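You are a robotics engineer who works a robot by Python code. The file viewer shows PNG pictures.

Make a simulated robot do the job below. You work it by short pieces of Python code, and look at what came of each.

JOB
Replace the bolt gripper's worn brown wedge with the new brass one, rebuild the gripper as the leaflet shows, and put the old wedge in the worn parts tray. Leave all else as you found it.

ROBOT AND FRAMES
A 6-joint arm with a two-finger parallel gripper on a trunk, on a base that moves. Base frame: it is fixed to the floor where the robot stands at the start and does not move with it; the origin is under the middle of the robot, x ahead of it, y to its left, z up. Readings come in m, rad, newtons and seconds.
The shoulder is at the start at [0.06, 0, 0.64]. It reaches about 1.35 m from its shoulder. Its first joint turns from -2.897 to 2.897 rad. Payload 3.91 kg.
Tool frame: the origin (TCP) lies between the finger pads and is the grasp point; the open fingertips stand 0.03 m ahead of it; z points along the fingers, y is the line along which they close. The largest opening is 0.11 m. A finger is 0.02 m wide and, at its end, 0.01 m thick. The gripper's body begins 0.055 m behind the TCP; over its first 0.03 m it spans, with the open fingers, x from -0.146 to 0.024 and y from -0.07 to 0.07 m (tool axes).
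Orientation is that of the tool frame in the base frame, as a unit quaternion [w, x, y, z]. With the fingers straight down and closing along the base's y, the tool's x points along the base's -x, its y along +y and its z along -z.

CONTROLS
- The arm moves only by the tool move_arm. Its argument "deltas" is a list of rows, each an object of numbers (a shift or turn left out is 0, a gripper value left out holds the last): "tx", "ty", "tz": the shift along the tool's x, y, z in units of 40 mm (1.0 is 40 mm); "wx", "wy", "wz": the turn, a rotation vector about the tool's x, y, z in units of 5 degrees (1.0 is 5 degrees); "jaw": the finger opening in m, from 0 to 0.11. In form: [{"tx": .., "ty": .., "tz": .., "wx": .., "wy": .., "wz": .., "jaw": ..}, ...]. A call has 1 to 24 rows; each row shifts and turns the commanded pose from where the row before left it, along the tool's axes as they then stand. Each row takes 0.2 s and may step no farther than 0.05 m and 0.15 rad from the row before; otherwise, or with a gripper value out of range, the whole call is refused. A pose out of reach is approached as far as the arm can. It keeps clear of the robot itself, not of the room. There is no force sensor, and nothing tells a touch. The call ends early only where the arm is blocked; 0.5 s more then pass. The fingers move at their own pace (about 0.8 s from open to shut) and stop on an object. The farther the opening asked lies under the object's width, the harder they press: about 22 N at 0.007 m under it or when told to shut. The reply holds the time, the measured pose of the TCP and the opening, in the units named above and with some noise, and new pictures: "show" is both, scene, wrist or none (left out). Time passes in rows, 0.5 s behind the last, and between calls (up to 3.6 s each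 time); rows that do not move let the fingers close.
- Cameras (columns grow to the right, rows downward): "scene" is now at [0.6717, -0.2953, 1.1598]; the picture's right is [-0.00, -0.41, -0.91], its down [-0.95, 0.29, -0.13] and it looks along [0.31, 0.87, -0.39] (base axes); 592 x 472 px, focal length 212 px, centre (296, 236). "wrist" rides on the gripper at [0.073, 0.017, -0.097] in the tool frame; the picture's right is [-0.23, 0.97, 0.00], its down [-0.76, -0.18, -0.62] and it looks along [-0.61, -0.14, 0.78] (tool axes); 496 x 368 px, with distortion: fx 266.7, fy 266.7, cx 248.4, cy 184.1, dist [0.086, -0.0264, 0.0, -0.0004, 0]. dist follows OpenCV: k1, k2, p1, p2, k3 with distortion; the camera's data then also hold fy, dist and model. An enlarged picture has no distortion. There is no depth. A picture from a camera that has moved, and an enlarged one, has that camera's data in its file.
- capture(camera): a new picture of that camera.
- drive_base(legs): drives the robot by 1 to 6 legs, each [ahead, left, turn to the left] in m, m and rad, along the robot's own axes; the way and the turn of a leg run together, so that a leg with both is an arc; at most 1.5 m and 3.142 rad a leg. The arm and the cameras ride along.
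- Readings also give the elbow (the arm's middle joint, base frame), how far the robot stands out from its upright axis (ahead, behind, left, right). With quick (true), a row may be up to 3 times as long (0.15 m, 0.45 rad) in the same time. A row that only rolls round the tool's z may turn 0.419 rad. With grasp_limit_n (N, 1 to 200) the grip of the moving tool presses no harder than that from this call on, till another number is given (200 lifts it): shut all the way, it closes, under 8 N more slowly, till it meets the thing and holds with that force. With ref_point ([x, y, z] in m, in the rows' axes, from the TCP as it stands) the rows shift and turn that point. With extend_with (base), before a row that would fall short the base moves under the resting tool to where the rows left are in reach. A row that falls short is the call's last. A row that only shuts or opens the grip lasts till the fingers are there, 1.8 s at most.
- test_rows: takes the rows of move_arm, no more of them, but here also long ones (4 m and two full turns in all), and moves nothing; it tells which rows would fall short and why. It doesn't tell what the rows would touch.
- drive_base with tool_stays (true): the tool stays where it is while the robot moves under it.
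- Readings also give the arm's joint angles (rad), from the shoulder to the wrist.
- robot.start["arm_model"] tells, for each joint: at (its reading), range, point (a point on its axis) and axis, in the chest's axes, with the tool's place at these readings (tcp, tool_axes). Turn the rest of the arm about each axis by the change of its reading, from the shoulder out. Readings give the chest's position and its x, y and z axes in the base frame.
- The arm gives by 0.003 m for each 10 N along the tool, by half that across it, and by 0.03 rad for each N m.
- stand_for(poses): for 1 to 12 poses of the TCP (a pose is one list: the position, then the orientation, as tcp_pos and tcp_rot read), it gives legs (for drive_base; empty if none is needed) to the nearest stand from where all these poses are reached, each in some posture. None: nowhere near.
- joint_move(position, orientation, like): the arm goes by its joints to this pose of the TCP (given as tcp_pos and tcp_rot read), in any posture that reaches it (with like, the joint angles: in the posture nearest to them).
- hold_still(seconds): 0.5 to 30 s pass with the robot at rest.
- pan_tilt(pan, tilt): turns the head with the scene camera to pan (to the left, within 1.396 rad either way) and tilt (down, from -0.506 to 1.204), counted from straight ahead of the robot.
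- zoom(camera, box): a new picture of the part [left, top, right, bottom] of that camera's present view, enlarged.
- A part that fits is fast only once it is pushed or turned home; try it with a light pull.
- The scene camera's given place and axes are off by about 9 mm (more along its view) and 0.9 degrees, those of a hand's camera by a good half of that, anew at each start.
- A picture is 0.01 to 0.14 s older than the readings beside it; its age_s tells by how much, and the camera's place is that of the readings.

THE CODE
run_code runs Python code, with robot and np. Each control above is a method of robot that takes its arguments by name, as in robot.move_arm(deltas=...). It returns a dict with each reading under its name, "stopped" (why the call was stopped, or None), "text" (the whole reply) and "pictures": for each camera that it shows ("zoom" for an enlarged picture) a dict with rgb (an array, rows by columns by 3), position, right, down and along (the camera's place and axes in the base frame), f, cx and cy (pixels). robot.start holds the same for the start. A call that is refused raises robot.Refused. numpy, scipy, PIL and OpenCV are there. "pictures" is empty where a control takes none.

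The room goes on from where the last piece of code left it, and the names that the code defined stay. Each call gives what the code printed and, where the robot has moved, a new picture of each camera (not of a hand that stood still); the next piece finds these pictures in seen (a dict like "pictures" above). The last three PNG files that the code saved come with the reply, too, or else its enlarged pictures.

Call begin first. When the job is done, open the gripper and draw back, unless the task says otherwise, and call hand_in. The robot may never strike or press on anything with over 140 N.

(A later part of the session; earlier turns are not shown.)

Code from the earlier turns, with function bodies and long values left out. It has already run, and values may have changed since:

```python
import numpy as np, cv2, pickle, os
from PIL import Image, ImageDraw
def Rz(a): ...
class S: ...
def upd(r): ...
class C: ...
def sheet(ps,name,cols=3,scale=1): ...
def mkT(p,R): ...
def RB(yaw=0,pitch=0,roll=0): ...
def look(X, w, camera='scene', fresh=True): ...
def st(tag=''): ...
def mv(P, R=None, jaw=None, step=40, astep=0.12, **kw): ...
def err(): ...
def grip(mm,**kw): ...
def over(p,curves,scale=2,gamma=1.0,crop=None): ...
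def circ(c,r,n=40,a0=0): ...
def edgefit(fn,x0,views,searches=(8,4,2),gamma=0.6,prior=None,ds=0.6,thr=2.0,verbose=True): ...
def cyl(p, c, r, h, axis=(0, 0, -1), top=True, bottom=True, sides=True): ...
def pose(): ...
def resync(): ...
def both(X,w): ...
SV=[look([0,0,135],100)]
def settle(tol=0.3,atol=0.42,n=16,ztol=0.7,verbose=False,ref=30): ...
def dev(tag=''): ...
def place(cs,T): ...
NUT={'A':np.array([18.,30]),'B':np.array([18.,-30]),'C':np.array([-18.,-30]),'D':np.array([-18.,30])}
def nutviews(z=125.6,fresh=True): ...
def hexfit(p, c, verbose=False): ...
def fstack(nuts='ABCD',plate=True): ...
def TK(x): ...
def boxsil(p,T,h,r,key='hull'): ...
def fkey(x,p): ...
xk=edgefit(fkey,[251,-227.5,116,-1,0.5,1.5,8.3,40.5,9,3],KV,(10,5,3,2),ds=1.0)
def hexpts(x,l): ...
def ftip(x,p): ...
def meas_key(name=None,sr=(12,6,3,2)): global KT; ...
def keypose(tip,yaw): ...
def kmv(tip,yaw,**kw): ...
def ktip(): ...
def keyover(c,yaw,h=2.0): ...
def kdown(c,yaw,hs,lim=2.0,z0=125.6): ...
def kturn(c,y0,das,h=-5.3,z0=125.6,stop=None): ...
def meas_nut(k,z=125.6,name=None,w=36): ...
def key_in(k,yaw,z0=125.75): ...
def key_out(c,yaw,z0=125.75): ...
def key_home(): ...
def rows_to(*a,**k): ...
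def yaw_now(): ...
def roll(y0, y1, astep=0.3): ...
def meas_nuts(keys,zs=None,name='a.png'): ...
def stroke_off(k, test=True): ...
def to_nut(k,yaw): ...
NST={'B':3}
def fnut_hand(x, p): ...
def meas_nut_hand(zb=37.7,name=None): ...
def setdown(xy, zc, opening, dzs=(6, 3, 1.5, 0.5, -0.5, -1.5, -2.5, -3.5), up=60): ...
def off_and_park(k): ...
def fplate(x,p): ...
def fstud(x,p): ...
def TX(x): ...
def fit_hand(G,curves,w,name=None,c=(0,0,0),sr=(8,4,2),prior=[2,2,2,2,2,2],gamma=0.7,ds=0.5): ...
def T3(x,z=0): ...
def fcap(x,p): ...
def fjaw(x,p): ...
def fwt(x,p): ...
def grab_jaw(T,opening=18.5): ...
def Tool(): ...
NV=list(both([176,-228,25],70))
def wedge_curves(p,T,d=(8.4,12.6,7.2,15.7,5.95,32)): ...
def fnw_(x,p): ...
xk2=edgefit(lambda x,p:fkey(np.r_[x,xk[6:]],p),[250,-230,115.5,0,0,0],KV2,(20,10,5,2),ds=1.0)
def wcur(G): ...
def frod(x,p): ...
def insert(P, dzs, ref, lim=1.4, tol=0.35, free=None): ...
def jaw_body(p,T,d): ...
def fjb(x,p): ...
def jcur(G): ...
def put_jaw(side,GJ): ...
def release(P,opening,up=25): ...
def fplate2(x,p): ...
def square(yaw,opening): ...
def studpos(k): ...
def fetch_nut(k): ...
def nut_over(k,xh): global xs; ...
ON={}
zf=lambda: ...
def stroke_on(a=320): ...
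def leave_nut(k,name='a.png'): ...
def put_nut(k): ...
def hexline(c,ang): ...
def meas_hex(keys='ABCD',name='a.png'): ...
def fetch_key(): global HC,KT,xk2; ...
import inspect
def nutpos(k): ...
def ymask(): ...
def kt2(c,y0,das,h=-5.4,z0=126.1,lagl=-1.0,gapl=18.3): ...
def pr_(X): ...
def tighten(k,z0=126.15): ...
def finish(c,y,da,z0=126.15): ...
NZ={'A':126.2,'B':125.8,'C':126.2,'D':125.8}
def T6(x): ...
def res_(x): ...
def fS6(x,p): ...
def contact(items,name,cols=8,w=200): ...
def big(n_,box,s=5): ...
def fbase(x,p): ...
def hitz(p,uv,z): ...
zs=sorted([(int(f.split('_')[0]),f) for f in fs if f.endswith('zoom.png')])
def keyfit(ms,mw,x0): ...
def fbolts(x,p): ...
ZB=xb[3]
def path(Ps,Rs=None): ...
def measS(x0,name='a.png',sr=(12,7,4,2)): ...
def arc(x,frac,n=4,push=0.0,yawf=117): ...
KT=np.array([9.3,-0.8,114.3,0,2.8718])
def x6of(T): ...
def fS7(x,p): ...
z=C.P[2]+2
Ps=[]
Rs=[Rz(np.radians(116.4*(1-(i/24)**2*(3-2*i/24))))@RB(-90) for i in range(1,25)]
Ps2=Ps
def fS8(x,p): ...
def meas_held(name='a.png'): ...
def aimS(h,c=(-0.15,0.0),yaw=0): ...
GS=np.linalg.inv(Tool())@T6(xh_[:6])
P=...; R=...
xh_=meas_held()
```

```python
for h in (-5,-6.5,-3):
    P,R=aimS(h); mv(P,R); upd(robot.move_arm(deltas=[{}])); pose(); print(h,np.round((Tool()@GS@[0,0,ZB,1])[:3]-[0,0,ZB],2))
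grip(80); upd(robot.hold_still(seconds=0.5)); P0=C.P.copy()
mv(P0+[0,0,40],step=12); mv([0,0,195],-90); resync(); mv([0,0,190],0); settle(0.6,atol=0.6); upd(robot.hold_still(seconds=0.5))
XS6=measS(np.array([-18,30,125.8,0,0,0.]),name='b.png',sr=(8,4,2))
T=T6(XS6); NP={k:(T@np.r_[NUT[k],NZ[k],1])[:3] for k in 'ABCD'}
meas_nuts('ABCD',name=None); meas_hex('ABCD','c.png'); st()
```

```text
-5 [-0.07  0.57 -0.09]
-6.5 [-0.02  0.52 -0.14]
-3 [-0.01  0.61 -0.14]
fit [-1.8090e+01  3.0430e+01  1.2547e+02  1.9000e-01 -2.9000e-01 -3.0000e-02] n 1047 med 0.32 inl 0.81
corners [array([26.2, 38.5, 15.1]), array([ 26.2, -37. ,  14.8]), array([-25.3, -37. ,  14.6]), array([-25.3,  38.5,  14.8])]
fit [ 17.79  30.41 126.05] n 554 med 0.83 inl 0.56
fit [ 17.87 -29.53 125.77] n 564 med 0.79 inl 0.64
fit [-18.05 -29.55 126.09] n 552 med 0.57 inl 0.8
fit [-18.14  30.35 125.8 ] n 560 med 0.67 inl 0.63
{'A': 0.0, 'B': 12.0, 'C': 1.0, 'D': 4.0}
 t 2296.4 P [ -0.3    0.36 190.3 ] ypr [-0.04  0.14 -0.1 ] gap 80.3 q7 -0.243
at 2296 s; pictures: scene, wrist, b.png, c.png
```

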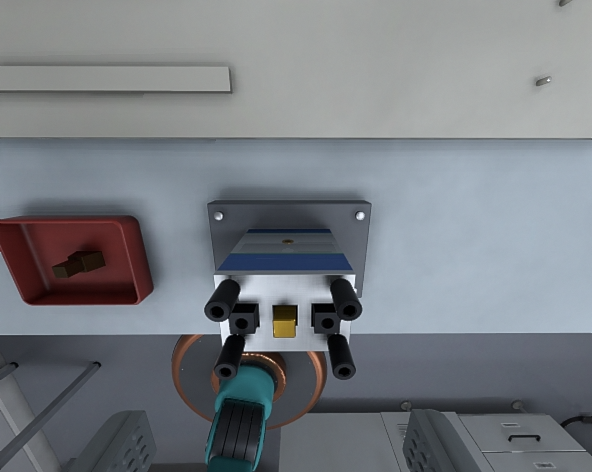

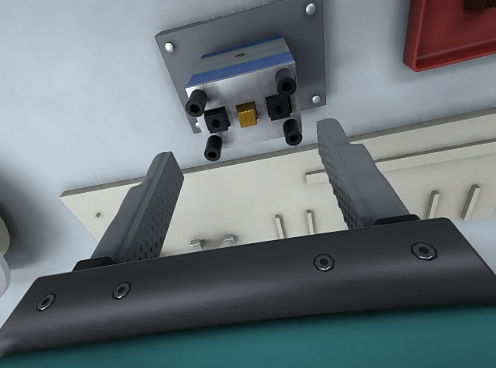

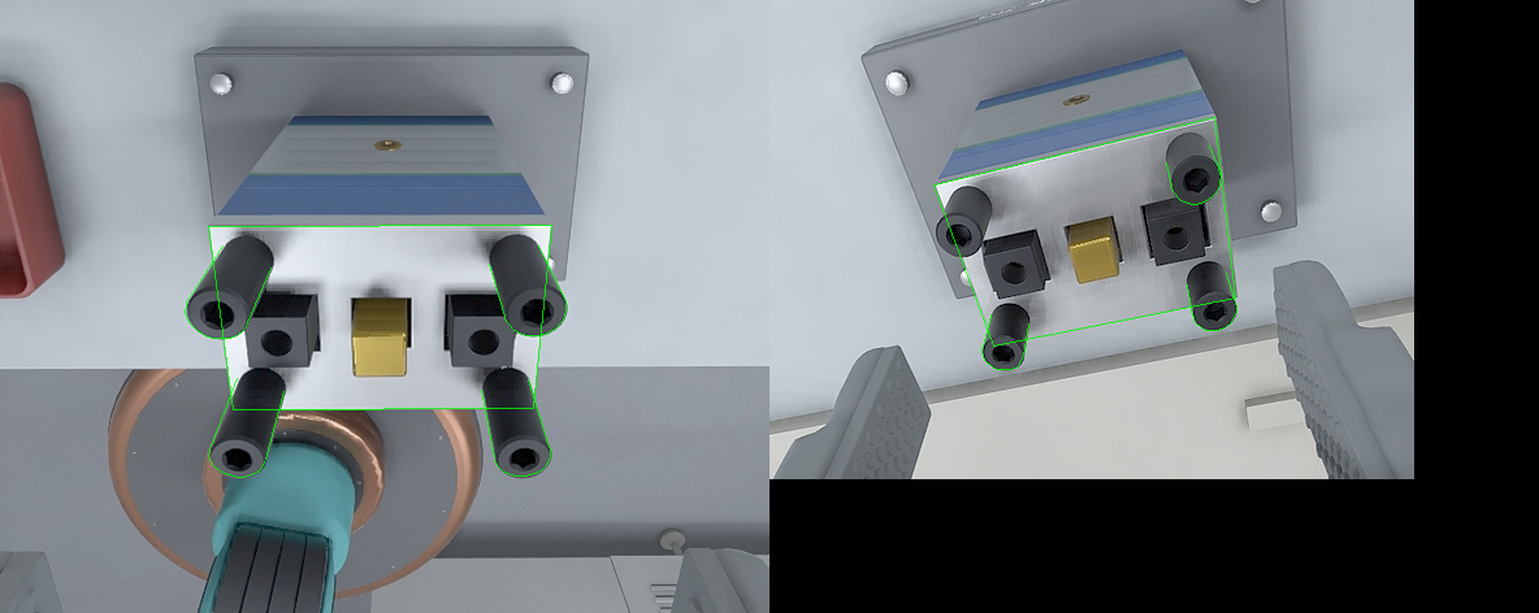

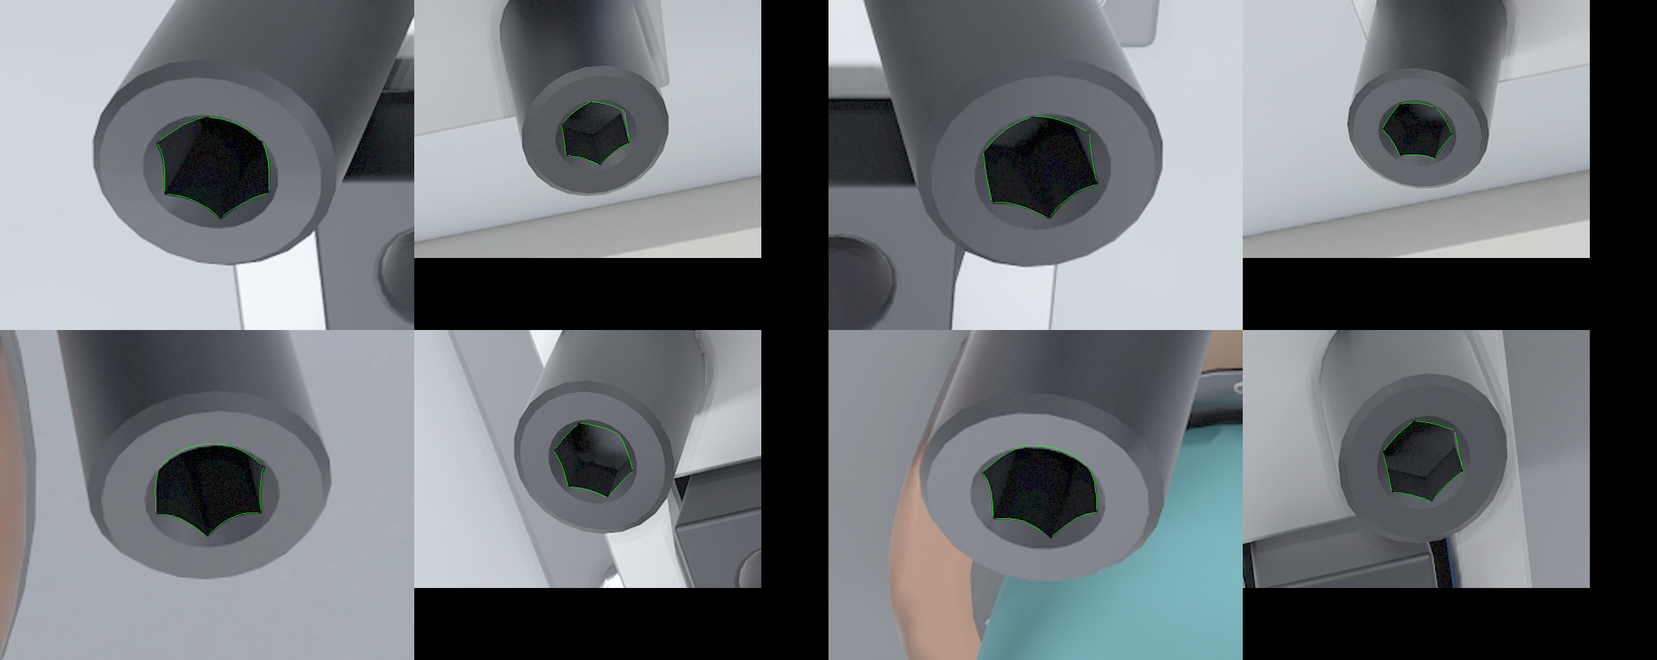

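```python
mv([*C.P[:2],205]); mv([100,-150,210],90); mv([215,-215,205],90,jaw=110); settle(1.0,atol=0.6); upd(robot.hold_still(seconds=0.5))
kv=list(both([250,-230,95],150)); mv([190,-200,205],120); upd(robot.hold_still(seconds=0.5)); kv+=list(both([250,-230,95],150))
xk2=edgefit(lambda x,p:fkey(np.r_[x,xk[6:]],p),xk2,kv,(30,20,10,5,2),ds=1.0)
sheet([over(p,fkey(np.r_[xk2,xk[6:]],p),1,0.6) for p in kv],'a.png',2,1.1)
```

```text
fit [ 2.4737e+02 -2.3459e+02  1.1543e+02  3.3400e+00 -1.2700e+00 -6.0000e-02] n 903 med 0.24 inl 0.83
at 2306 s; pictures: scene, wrist, a.png
```

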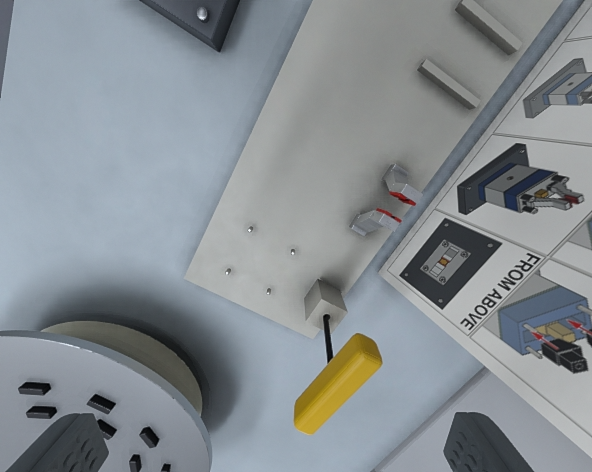

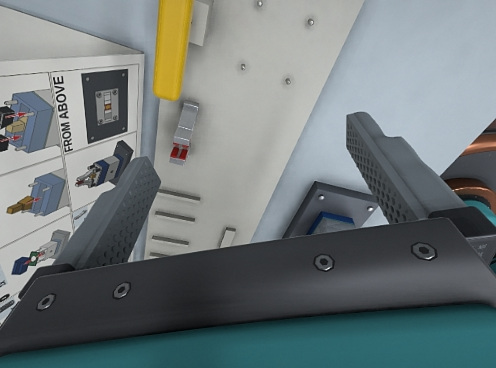

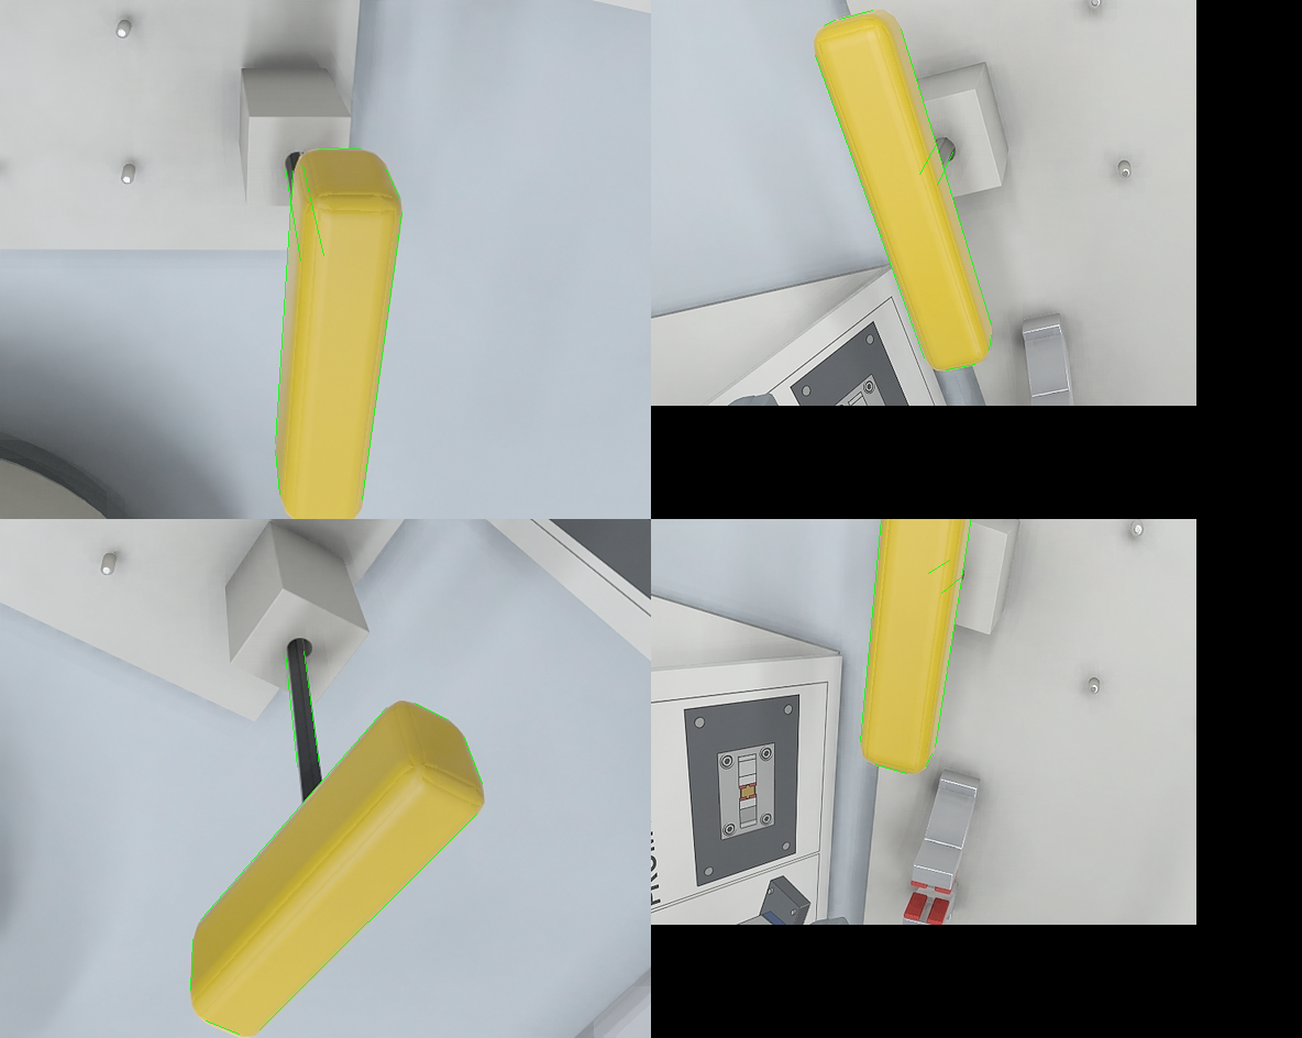

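```python
T0=TK(xk2); Rg=T0[:3,:3]@RB(90); Pg=(T0@[0,0,8,1])[:3]
mv(Pg+[0,0,70],Rg,jaw=40); settle(0.6); mv(Pg,step=15); settle(0.3,ref=8)
grip(0); upd(robot.hold_still(seconds=0.5)); dev('closed'); GK=np.linalg.inv(Tool())@T0
for dz in (3,8,15,25,35,45,60): mv(Pg+T0[:3,2]*dz)
HC=GK[:3,3].copy(); KT[:3]=(GK@[0,0,-105.1,1])[:3]
mv([230,-200,260],90); upd(robot.hold_still(seconds=0.5)); meas_key('b.png',sr=(30,20,12,6,3,2)); print(HC,KT); st()
```

```text
closed P [ 247.01 -234.88  123.49] cmd-act [ 0.18 -0.18 -0.08] [-0.06 -0.21  0.05] gap 17.4
fit [  0.63  -1.32 113.24   0.     2.87] n 351 med 0.49 inl 0.9
[ 0.19004943 -0.21134475  8.06990437] [ 6.27000934e-01 -1.32244225e+00  1.13236930e+02  2.51201947e-06
  2.87177163e+00]
 t 2321.5 P [ 232.68 -199.61  259.94] ypr [ 8.995e+01 -5.000e-02  2.900e-01] gap 17.4 q7 -1.963
at 2322 s; pictures: scene, wrist, b.png
```

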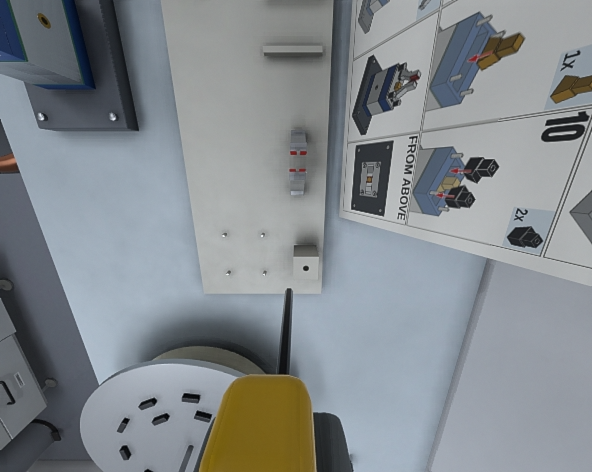

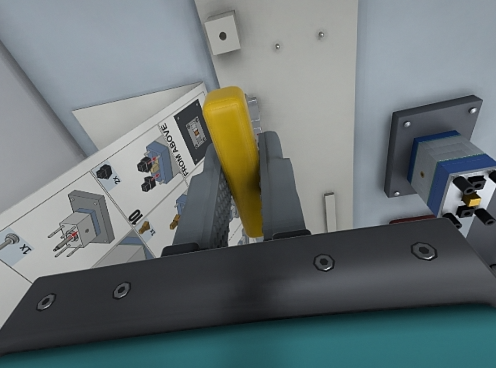

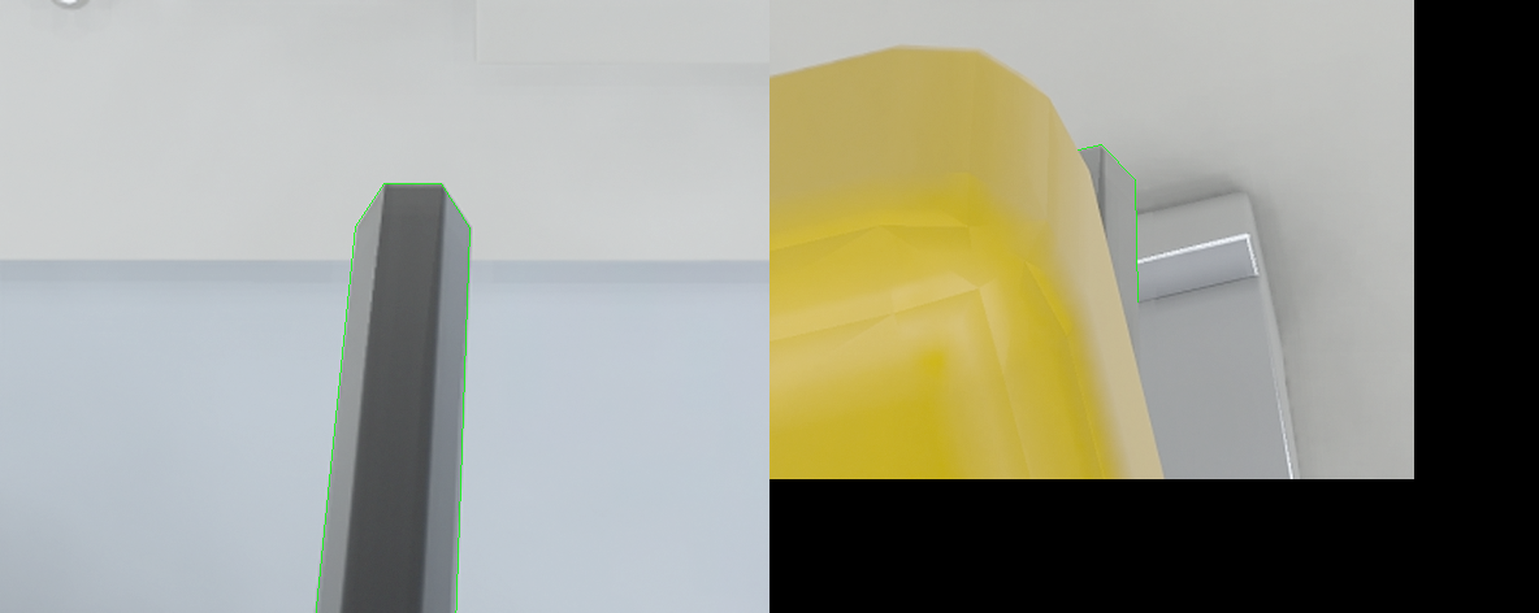

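```python
def safe_out(k,c,yaw_pk,z0=126.1,back=25):
    for b in (6,12,18,back+3,back-2,back):
        kmv([*c,z0-5.0],yaw_pk+b); upd(robot.move_arm(deltas=[{}])); e,a=err(); print(' back',b,'lag',round(np.degrees(a[2]),2),'gap',round(S.gap*1000,1))
    y=yaw_pk+back; zn=None
    for h in (-4,-2.5,-1,1,4):
        kmv([*c,z0+h],y); upd(robot.move_arm(deltas=[{}])); t=ktip(); keep=NP[k].copy()
        meas_nuts(k,name='a.png' if h==4 else None); zn=NP[k][2]; print(' h',h,'tip',np.round(t-[*c,z0],2),'nut z',round(zn,2))
        if zn>126.6:
            NP[k]=keep; print('NUT RISES'); kmv([*c,z0-5.2],y); return False
    kmv([*c,z0+25],y); return True
kmv([100,-100,165],90); kmv([0,0,165],30); settle(0.5,atol=0.6,ref=113); upd(robot.hold_still(seconds=0.5)); meas_key()
meas_nuts('ABCD',name=None)
c,y,da=tighten('A'); print(da); st()
```

```text
fit [  0.64  -1.22 113.24   0.     2.87] n 356 med 0.26 inl 0.96
fit [ 17.83  30.39 126.12] n 524 med 0.53 inl 0.77
fit [ 17.9  -29.59 125.75] n 466 med 0.51 inl 0.84
fit [-18.05 -29.62 126.13] n 575 med 0.53 inl 0.74
fit [-18.1   30.34 125.83] n 538 med 0.65 inl 0.71
A depth -4.83 yaw 150.0
da -8 tip [-0.33 -0.02 -4.87] ang [-0.06  0.09 -0.12] gap 17.4 [256.7 227.6]
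da -16 tip [-0.31 -0.02 -4.82] ang [-0.27 -0.05  0.04] gap 17.4 [257.4 227.6]
da -30 tip [-0.33 -0.02 -4.85] ang [-0.37 -0.29 -0.04] gap 17.4 [258.6 227.6]
da -45 tip [-0.39 -0.15 -4.88] ang [-0.21  0.03  0.1 ] gap 17.4 [260.1 227.5]
da -60 tip [-0.12 -0.37 -4.93] ang [-0.23  0.09 -0.04] gap 17.4 [261.6 227.6]
da -75 tip [-0.21 -0.3  -4.94] ang [-0.1   0.27  0.18] gap 17.4 [262.7 227.3]
da -90 tip [-0.26 -0.57 -4.98] ang [-0.09 -0.06  0.04] gap 17.4 [263.7 227.4]
da -105 tip [-0.4  -0.48 -4.99] ang [-0.05 -0.06 -0.01] gap 17.4 [264.4 227.4]
da -120 tip [-0.44 -0.45 -5.03] ang [-0.22 -0.11  0.16] gap 17.4 [265.  227.1]
da -135 tip [-0.49 -0.46 -5.09] ang [-0.11  0.03  0.08] gap 17.4 [265.1 227. ]
da -150 tip [-0.61 -0.66 -5.09] ang [-0.17 -0.09 -0.07] gap 17.4 [264.9 227.1]
da -165 tip [-0.76 -0.76 -5.16] ang [-0.17  0.    0.09] gap 17.4 [264.3 226.9]
da -180 tip [-0.89 -0.56 -5.1 ] ang [-0.02 -0.17  0.02] gap 17.4 [263.1 226.2]
da -186 tip [-0.95 -0.49 -5.15] ang [-0.08 -0.09 -0.16] gap 17.4 [262.3 226.2]
da -192 tip [-1.01 -0.48 -5.15] ang [-0.1  -0.07 -0.1 ] gap 17.4 [260.5 226.4]
da -198 tip [-1.04 -0.55 -5.09] ang [-0.06 -0.06 -0.07] gap 17.4 [259.4 226.5]
da -204 tip [-0.91 -0.52 -5.17] ang [-0.03 -0.01 -0.14] gap 17.4 [258.9 226.5]
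da -207 tip [-1.08 -0.45 -5.09] ang [ 0.01 -0.04 -0.3 ] gap 17.4 [259.  226.5]
da -210 tip [-0.75 -0.56 -5.13] ang [-0.13 -0.19 -0.19] gap 17.4 [258.6 226.5]
da -213 tip [-0.83 -0.44 -5.08] ang [-0.09 -0.2  -0.42] gap 17.4 [257.9 226.5]
da -216 tip [-0.63 -0.58 -5.14] ang [-0.22 -0.35 -0.24] gap 17.4 [256.1 226.6]
da -219 tip [-0.58 -0.59 -5.19] ang [ 0.13 -0.18 -0.18] gap 17.4 [255.7 226.6]
da -222 tip [-0.83 -0.59 -5.1 ] ang [-0.06 -0.1  -0.48] gap 17.4 [256.  226.6]
da -225 tip [-0.65 -0.57 -5.17] ang [-0.21 -0.18 -0.3 ] gap 17.4 [256.9 226.6]
da -228 tip [-0.7  -0.61 -5.16] ang [-0.23 -0.17 -0.31] gap 17.4 [257.1 226.5]
da -231 tip [-0.62 -0.64 -5.08] ang [-0.22 -0.15 -0.39] gap 17.4 [257.4 226.4]
da -234 tip [-0.92 -0.62 -4.97] ang [-0.24 -0.07 -0.14] gap 17.4 [256.9 226.4]
da -237 tip [-0.97 -0.65 -4.97] ang [-0.17  0.01 -0.27] gap 17.4 [256.6 226.3]
da -240 tip [-0.99 -0.68 -4.98] ang [-0.17 -0.01 -0.37] gap 17.4 [256.8 226.3]
da -243 tip [-0.55 -0.71 -5.11] ang [-0.01 -0.17 -0.29] gap 17.4 [256.1 226.2]
da -246 tip [-0.52 -0.68 -5.13] ang [-0.15 -0.21 -0.63] gap 17.4 [256.  226.2]
da -249 tip [-0.28 -0.6  -5.22] ang [-0.25 -0.26 -0.48] gap 17.4 [255.2 226.3]
da -252 tip [-0.43 -0.65 -5.07] ang [-0.31 -0.29 -0.45] gap 17.4 [254.8 226.2]
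da -255 tip [-0.68 -0.74 -5.  ] ang [-0.27 -0.16 -0.42] gap 17.4 [254.3 226.2]
da -258 tip [-0.92 -0.69 -4.98] ang [-0.06 -0.1  -0.43] gap 17.4 [253.9 226.2]
da -261 tip [-0.79 -0.69 -5.04] ang [-0.4  -0.08 -0.45] gap 17.4 [254.  226.4]
da -264 tip [-1.07 -0.55 -4.92] ang [-0.12 -0.11 -0.44] gap 17.4 [253.8 226.8]
da -267 tip [-0.99 -0.54 -4.91] ang [-0.39 -0.14 -0.46] gap 17.4 [253.6 227.3]
da -270 tip [-1.12 -0.59 -4.85] ang [-0.22 -0.15 -0.54] gap 17.4 [253.1 227.8]
da -273 tip [-0.53 -0.38 -5.13] ang [-0.27 -0.17 -0.63] gap 17.4 [252.4 228. ]
da -276 tip [-0.76 -0.5  -5.05] ang [-0.25 -0.02 -0.58] gap 17.4 [252.1 228. ]
da -279 tip [-0.75 -0.7  -5.08] ang [-0.19 -0.2  -0.69] gap 17.4 [251.8 228. ]
da -282 tip [-0.97 -0.75 -4.95] ang [-0.01  0.16 -0.66] gap 17.6 [251.4 227.7]
da -285 tip [-1.38 -0.96 -4.88] ang [ 0.   -0.17 -0.56] gap 17.6 [251.2 226.9]
da -288 tip [-1.55 -0.9  -4.87] ang [-0.03 -0.28 -0.67] gap 17.6 [251.  226.9]
da -291 tip [-1.07 -0.71 -4.96] ang [ 0.03 -0.11 -0.66] gap 17.6 [250.8 226.8]
da -294 tip [-1.22 -0.72 -4.87] ang [-0.03 -0.25 -0.68] gap 17.6 [250.7 226.6]
da -297 tip [-1.24 -0.55 -4.92] ang [-0.09 -0.33 -0.65] gap 17.6 [250.6 226.4]
da -300 tip [-0.88 -0.53 -4.97] ang [ 0.03 -0.11 -0.65] gap 17.6 [250.4 226.3]
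da -303 tip [-1.04 -0.43 -4.93] ang [ 0.   -0.18 -0.68] gap 17.6 [250.4 226.4]
da -306 tip [-1.01 -0.33 -5.  ] ang [-0.06 -0.26 -0.72] gap 17.6 [250.3 226.5]
da -309 tip [-0.63 -0.53 -5.09] ang [-0.18 -0.36 -0.78] gap 17.6 [250.1 226.3]
da -312 tip [-0.65 -0.62 -5.08] ang [-0.13 -0.33 -0.43] gap 17.6 [250.  226.3]
da -315 tip [-0.72 -0.43 -5.15] ang [-0.07 -0.51 -0.64] gap 17.6 [250.  226.3]
da -318 tip [-0.78 -0.6  -5.01] ang [-0.04 -0.15 -0.49] gap 17.6 [250.  226.2]
da -321 tip [-1.2  -0.34 -4.97] ang [-0.16 -0.37 -0.75] gap 17.6 [250.  226.3]
da -324 tip [-1.14 -0.81 -4.89] ang [ 0.03 -0.2  -0.53] gap 17.6 [250.  226.4]
da -327 tip [-0.87 -0.52 -5.07] ang [-0.14 -0.49 -0.92] gap 17.6 [250.  226.5]
None
 t 2403.1 P [ 17.78  29.45 234.32] ypr [-176.08   -0.73    0.38] gap 17.6 q7 2.882
at 2403 s; pictures: scene, wrist, 6413_zoom.png, 6415_zoom.png, 6416_zoom.png
```

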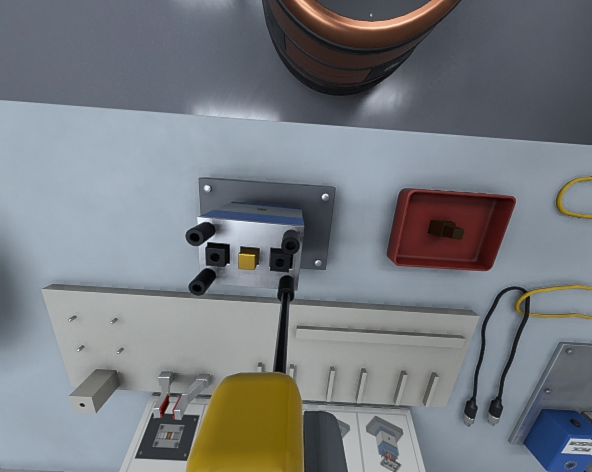

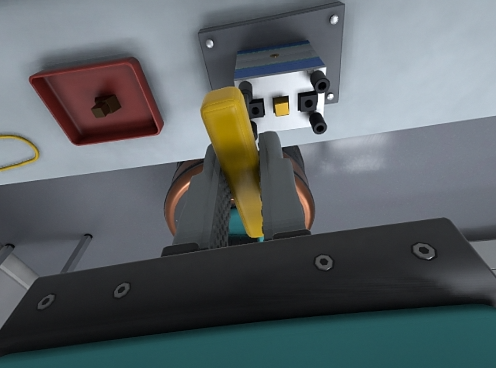

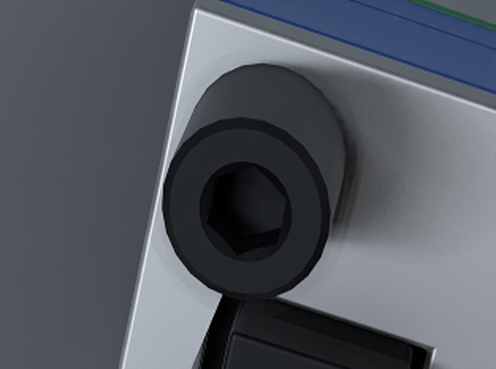

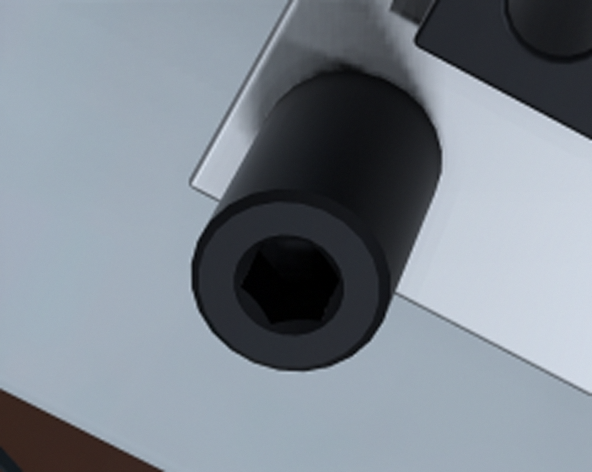

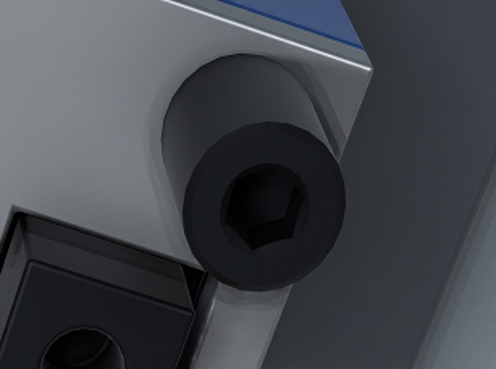

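```python
ok=safe_out('A',c,y-327,back=20)
if ok:
    kmv([0,0,165],y-307); kmv([0,0,165],-70,astep=0.14); kmv([0,0,165],30,astep=0.14); settle(0.5,atol=0.6,ref=113); upd(robot.hold_still(seconds=0.5))
    meas_key(None,sr=(20,12,6,3,2)); meas_nuts('ABCD',name='b.png'); meas_hex('ABCD','c.png')
st()
```

```text
back 6 lag -0.24 gap 17.5
 back 12 lag 0.09 gap 17.5
 back 18 lag -0.12 gap 17.5
 back 23 lag -0.02 gap 17.5
 back 18 lag 0.1 gap 17.5
 back 20 lag 0.1 gap 17.5
fit [ 17.71  29.77 125.8 ] n 220 med 0.94 inl 0.52
 h -4 tip [-0.73 -0.58 -5.03] nut z 125.8
fit [ 18.55  29.25 125.98] n 382 med 0.68 inl 0.65
 h -2.5 tip [-0.63 -0.48 -2.47] nut z 125.98
fit [ 18.78  29.32 125.68] n 428 med 0.7 inl 0.63
 h -1 tip [-0.66  0.14 -0.55] nut z 125.68
fit [ 18.74  29.25 125.66] n 450 med 0.57 inl 0.65
 h 1 tip [0.05 1.01 1.02] nut z 125.66
fit [ 19.19  29.4  124.7 ] n 403 med 0.61 inl 0.63
 h 4 tip [-0.8   0.08  3.61] nut z 124.7
fit [  1.95  -0.19 112.94   0.     2.87] n 344 med 0.27 inl 1.0
fit [ 18.7   29.22 125.67] n 522 med 0.6 inl 0.8
fit [ 17.31 -30.73 125.84] n 482 med 0.49 inl 0.84
fit [-18.65 -29.87 126.17] n 579 med 0.55 inl 0.72
fit [-17.22  30.05 125.82] n 530 med 0.64 inl 0.7
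{'A': -7.0, 'B': 11.0, 'C': 0.0, 'D': 3.0}
 t 2423.3 P [  0.31   0.71 278.66] ypr [29.66  0.03  0.36] gap 17.5 q7 -0.761
at 2423 s; pictures: scene, wrist, a.png, b.png, c.png
```

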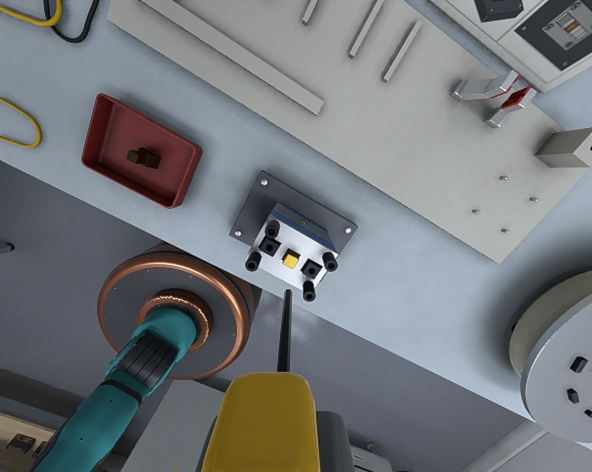

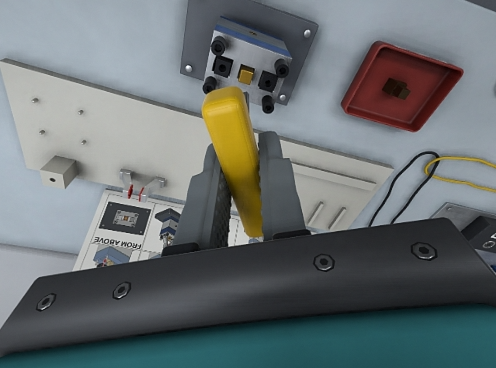

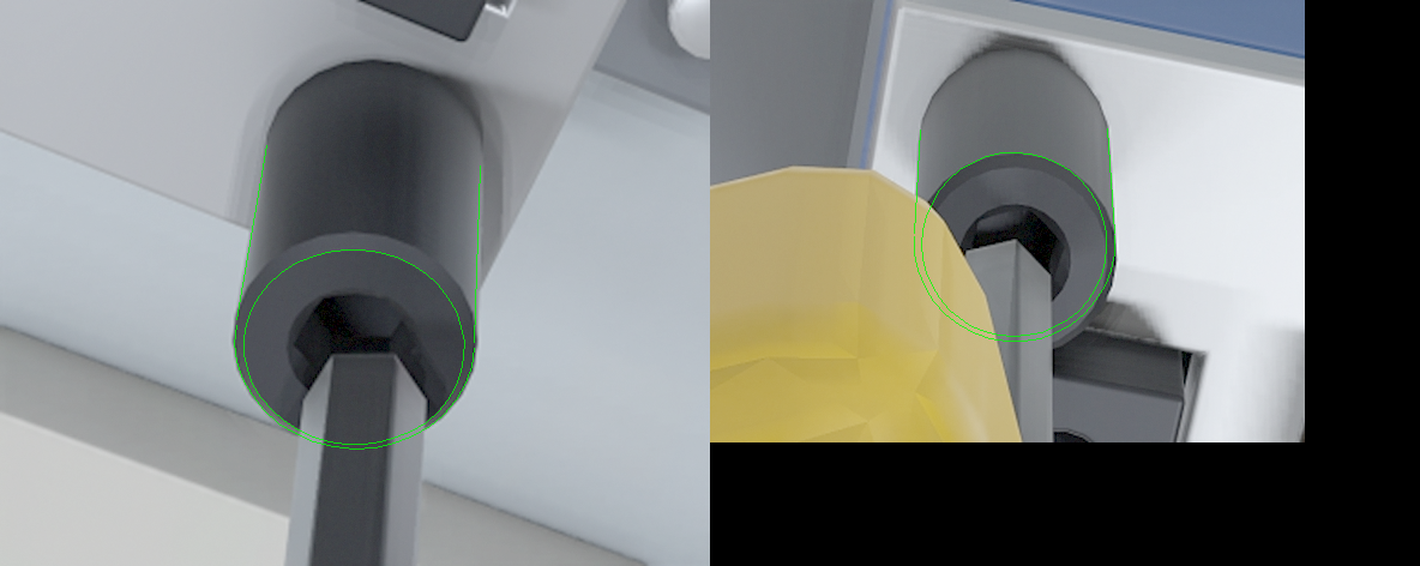

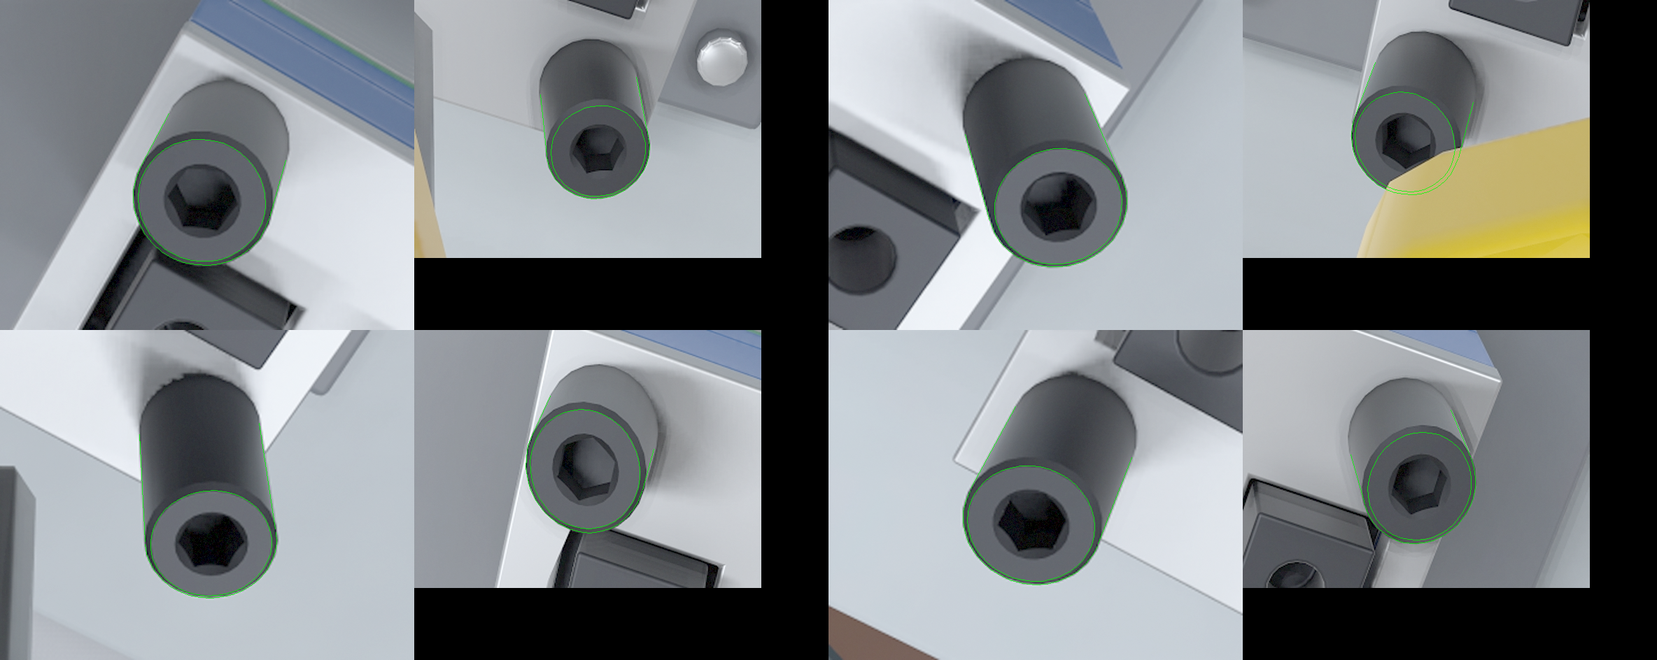

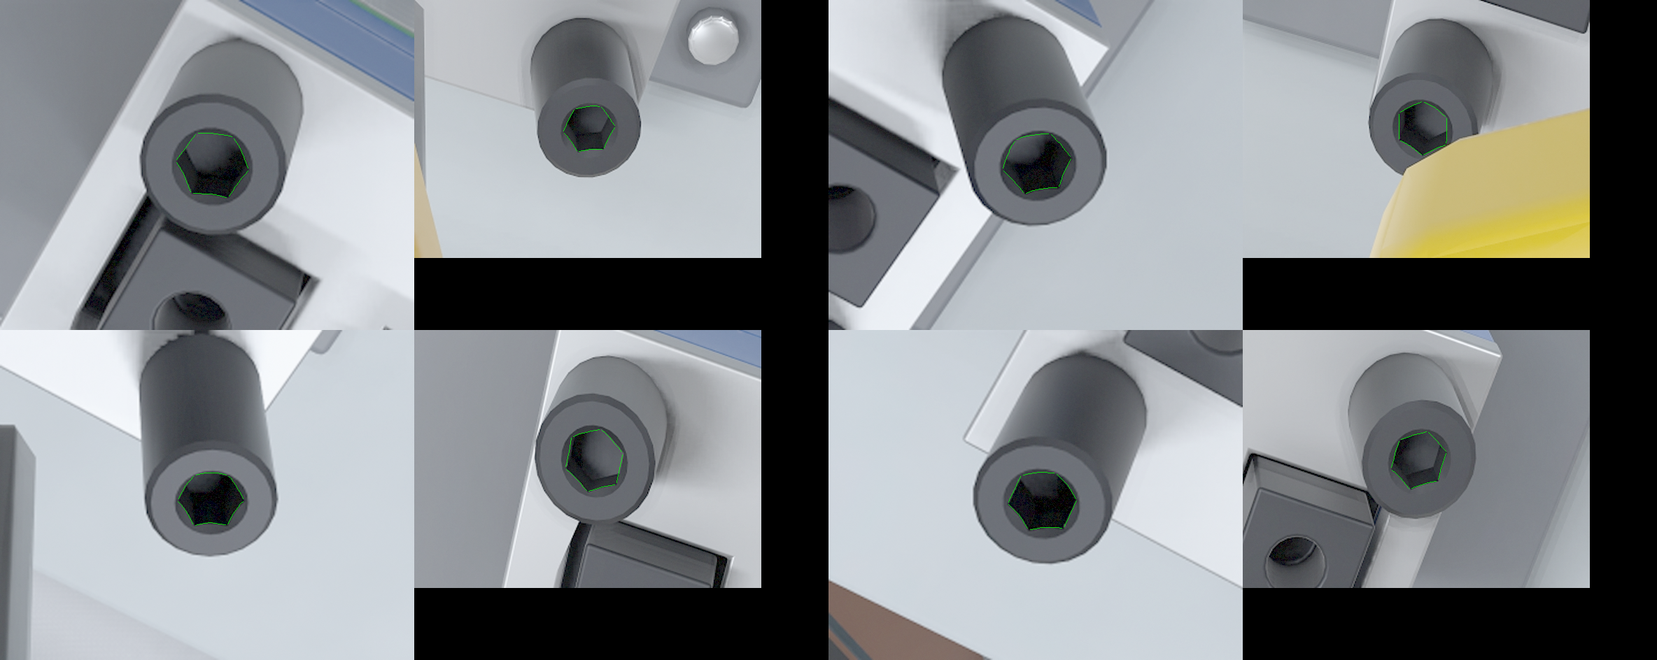

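```python
print(type(NV),len(NV)); 
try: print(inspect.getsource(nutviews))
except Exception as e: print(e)
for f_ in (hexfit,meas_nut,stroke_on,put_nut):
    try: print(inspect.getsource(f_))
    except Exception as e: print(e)
if isinstance(NV,dict): print({k:len(v) for k,v in NV.items()})
print(type(SV),len(SV),[ (p['cam'],np.round(p['P'])) for p in SV][:20])
print(ON,NST if np.size(NST)<50 else '')
```

```text
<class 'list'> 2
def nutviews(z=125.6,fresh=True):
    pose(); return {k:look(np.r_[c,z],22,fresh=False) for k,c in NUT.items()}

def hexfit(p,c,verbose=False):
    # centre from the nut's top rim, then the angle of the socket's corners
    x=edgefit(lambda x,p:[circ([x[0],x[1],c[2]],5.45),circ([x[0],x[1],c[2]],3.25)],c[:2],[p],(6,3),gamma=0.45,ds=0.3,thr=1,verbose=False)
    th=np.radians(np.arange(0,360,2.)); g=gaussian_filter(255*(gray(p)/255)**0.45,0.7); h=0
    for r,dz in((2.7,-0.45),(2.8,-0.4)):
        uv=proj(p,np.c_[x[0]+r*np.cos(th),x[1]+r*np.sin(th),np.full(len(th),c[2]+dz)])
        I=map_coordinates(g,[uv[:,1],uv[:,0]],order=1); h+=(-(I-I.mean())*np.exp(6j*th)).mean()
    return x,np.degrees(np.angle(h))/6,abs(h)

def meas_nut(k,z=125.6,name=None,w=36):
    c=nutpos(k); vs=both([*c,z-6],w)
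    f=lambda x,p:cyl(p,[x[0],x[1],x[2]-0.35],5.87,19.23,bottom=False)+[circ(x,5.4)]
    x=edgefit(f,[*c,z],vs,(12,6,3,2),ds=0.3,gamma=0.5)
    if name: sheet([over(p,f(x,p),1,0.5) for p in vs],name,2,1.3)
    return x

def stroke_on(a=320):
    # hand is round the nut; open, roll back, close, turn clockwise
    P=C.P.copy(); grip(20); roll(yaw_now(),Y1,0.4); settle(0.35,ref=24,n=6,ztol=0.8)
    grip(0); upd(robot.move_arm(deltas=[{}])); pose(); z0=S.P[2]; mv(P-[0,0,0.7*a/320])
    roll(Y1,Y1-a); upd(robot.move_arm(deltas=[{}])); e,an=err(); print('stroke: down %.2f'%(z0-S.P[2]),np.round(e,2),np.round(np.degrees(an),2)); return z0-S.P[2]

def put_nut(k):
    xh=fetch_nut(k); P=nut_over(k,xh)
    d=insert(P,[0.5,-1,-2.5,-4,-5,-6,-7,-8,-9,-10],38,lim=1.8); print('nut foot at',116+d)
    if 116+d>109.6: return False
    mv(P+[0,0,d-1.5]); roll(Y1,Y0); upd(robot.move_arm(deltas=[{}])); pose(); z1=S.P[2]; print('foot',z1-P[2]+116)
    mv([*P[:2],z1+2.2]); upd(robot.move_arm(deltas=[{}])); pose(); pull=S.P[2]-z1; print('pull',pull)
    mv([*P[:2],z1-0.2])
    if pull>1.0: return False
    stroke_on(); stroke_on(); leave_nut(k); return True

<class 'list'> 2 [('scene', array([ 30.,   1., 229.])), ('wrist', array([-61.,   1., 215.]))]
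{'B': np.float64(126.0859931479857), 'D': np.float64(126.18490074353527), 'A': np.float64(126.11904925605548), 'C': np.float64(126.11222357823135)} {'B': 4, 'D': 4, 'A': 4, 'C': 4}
at 2423 s; pictures: none, as the robot has not moved
```

```python
ims=[]
f=lambda x,p:cyl(p,[x[0],x[1],x[2]-0.35],5.87,19.23,bottom=False)+[circ(x,5.4)]
print([np.round(v['A']['P']) for v in NV],[np.round(v['A']['position']) for v in NV])
for k in 'ABCD':
    vs=[v[k] for v in NV]; x=edgefit(f,np.r_[NUT[k],125.7],vs,(16,8,4,2),ds=0.3,gamma=0.5)
    print(k,[np.round(hexfit(p,x)[1],1) for p in vs]); ims+=[over(p,f(x,p),1,0.5) for p in vs]
sheet(ims,'a.png',4,0.65)
# stored picture pairs while the nuts were still untouched
print([ (m,f_) for m,f_ in zs if 900<m<1700][:200])
```

```text
Traceback (most recent call last):
  File "code131", line 3, in <module>
    print([np.round(v['A']['P']) for v in NV],[np.round(v['A']['position']) for v in NV])
                    ~^^^^^
KeyError: 'A'
at 2423 s; pictures: none, as the robot has not moved
```

```python
def ispic(p): return isinstance(p,dict) and 'rgb' in p and 'P' in p
found=[]
for n_,v in list(globals().items()):
    if ispic(v): found.append((n_,v))
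    elif isinstance(v,(list,tuple)) and len(v) and all(ispic(p) for p in v): found+=[(n_+str(i),p) for i,p in enumerate(v)]
    elif isinstance(v,dict) and len(v) and all(ispic(p) for p in v.values()): found+=[(n_+str(i),p) for i,p in v.items()]
print(len(found))
w_=200; cols=8; im=Image.new('RGB',(cols*w_,((len(found)+cols-1)//cols)*160)); d=ImageDraw.Draw(im)
for i,(n_,p) in enumerate(found):
    im.paste(Image.fromarray(np.array(p['rgb']).astype(np.uint8)).resize((w_,160)),((i%cols)*w_,(i//cols)*160)); d.text(((i%cols)*w_+3,(i//cols)*160+3),n_,fill=(255,0,0))
im.save('a.png')
contact([z_ for z_ in zs if 932<z_[0]][:72],'b.png')
```

```text
72
at 2423 s; pictures: a.png, b.png
```

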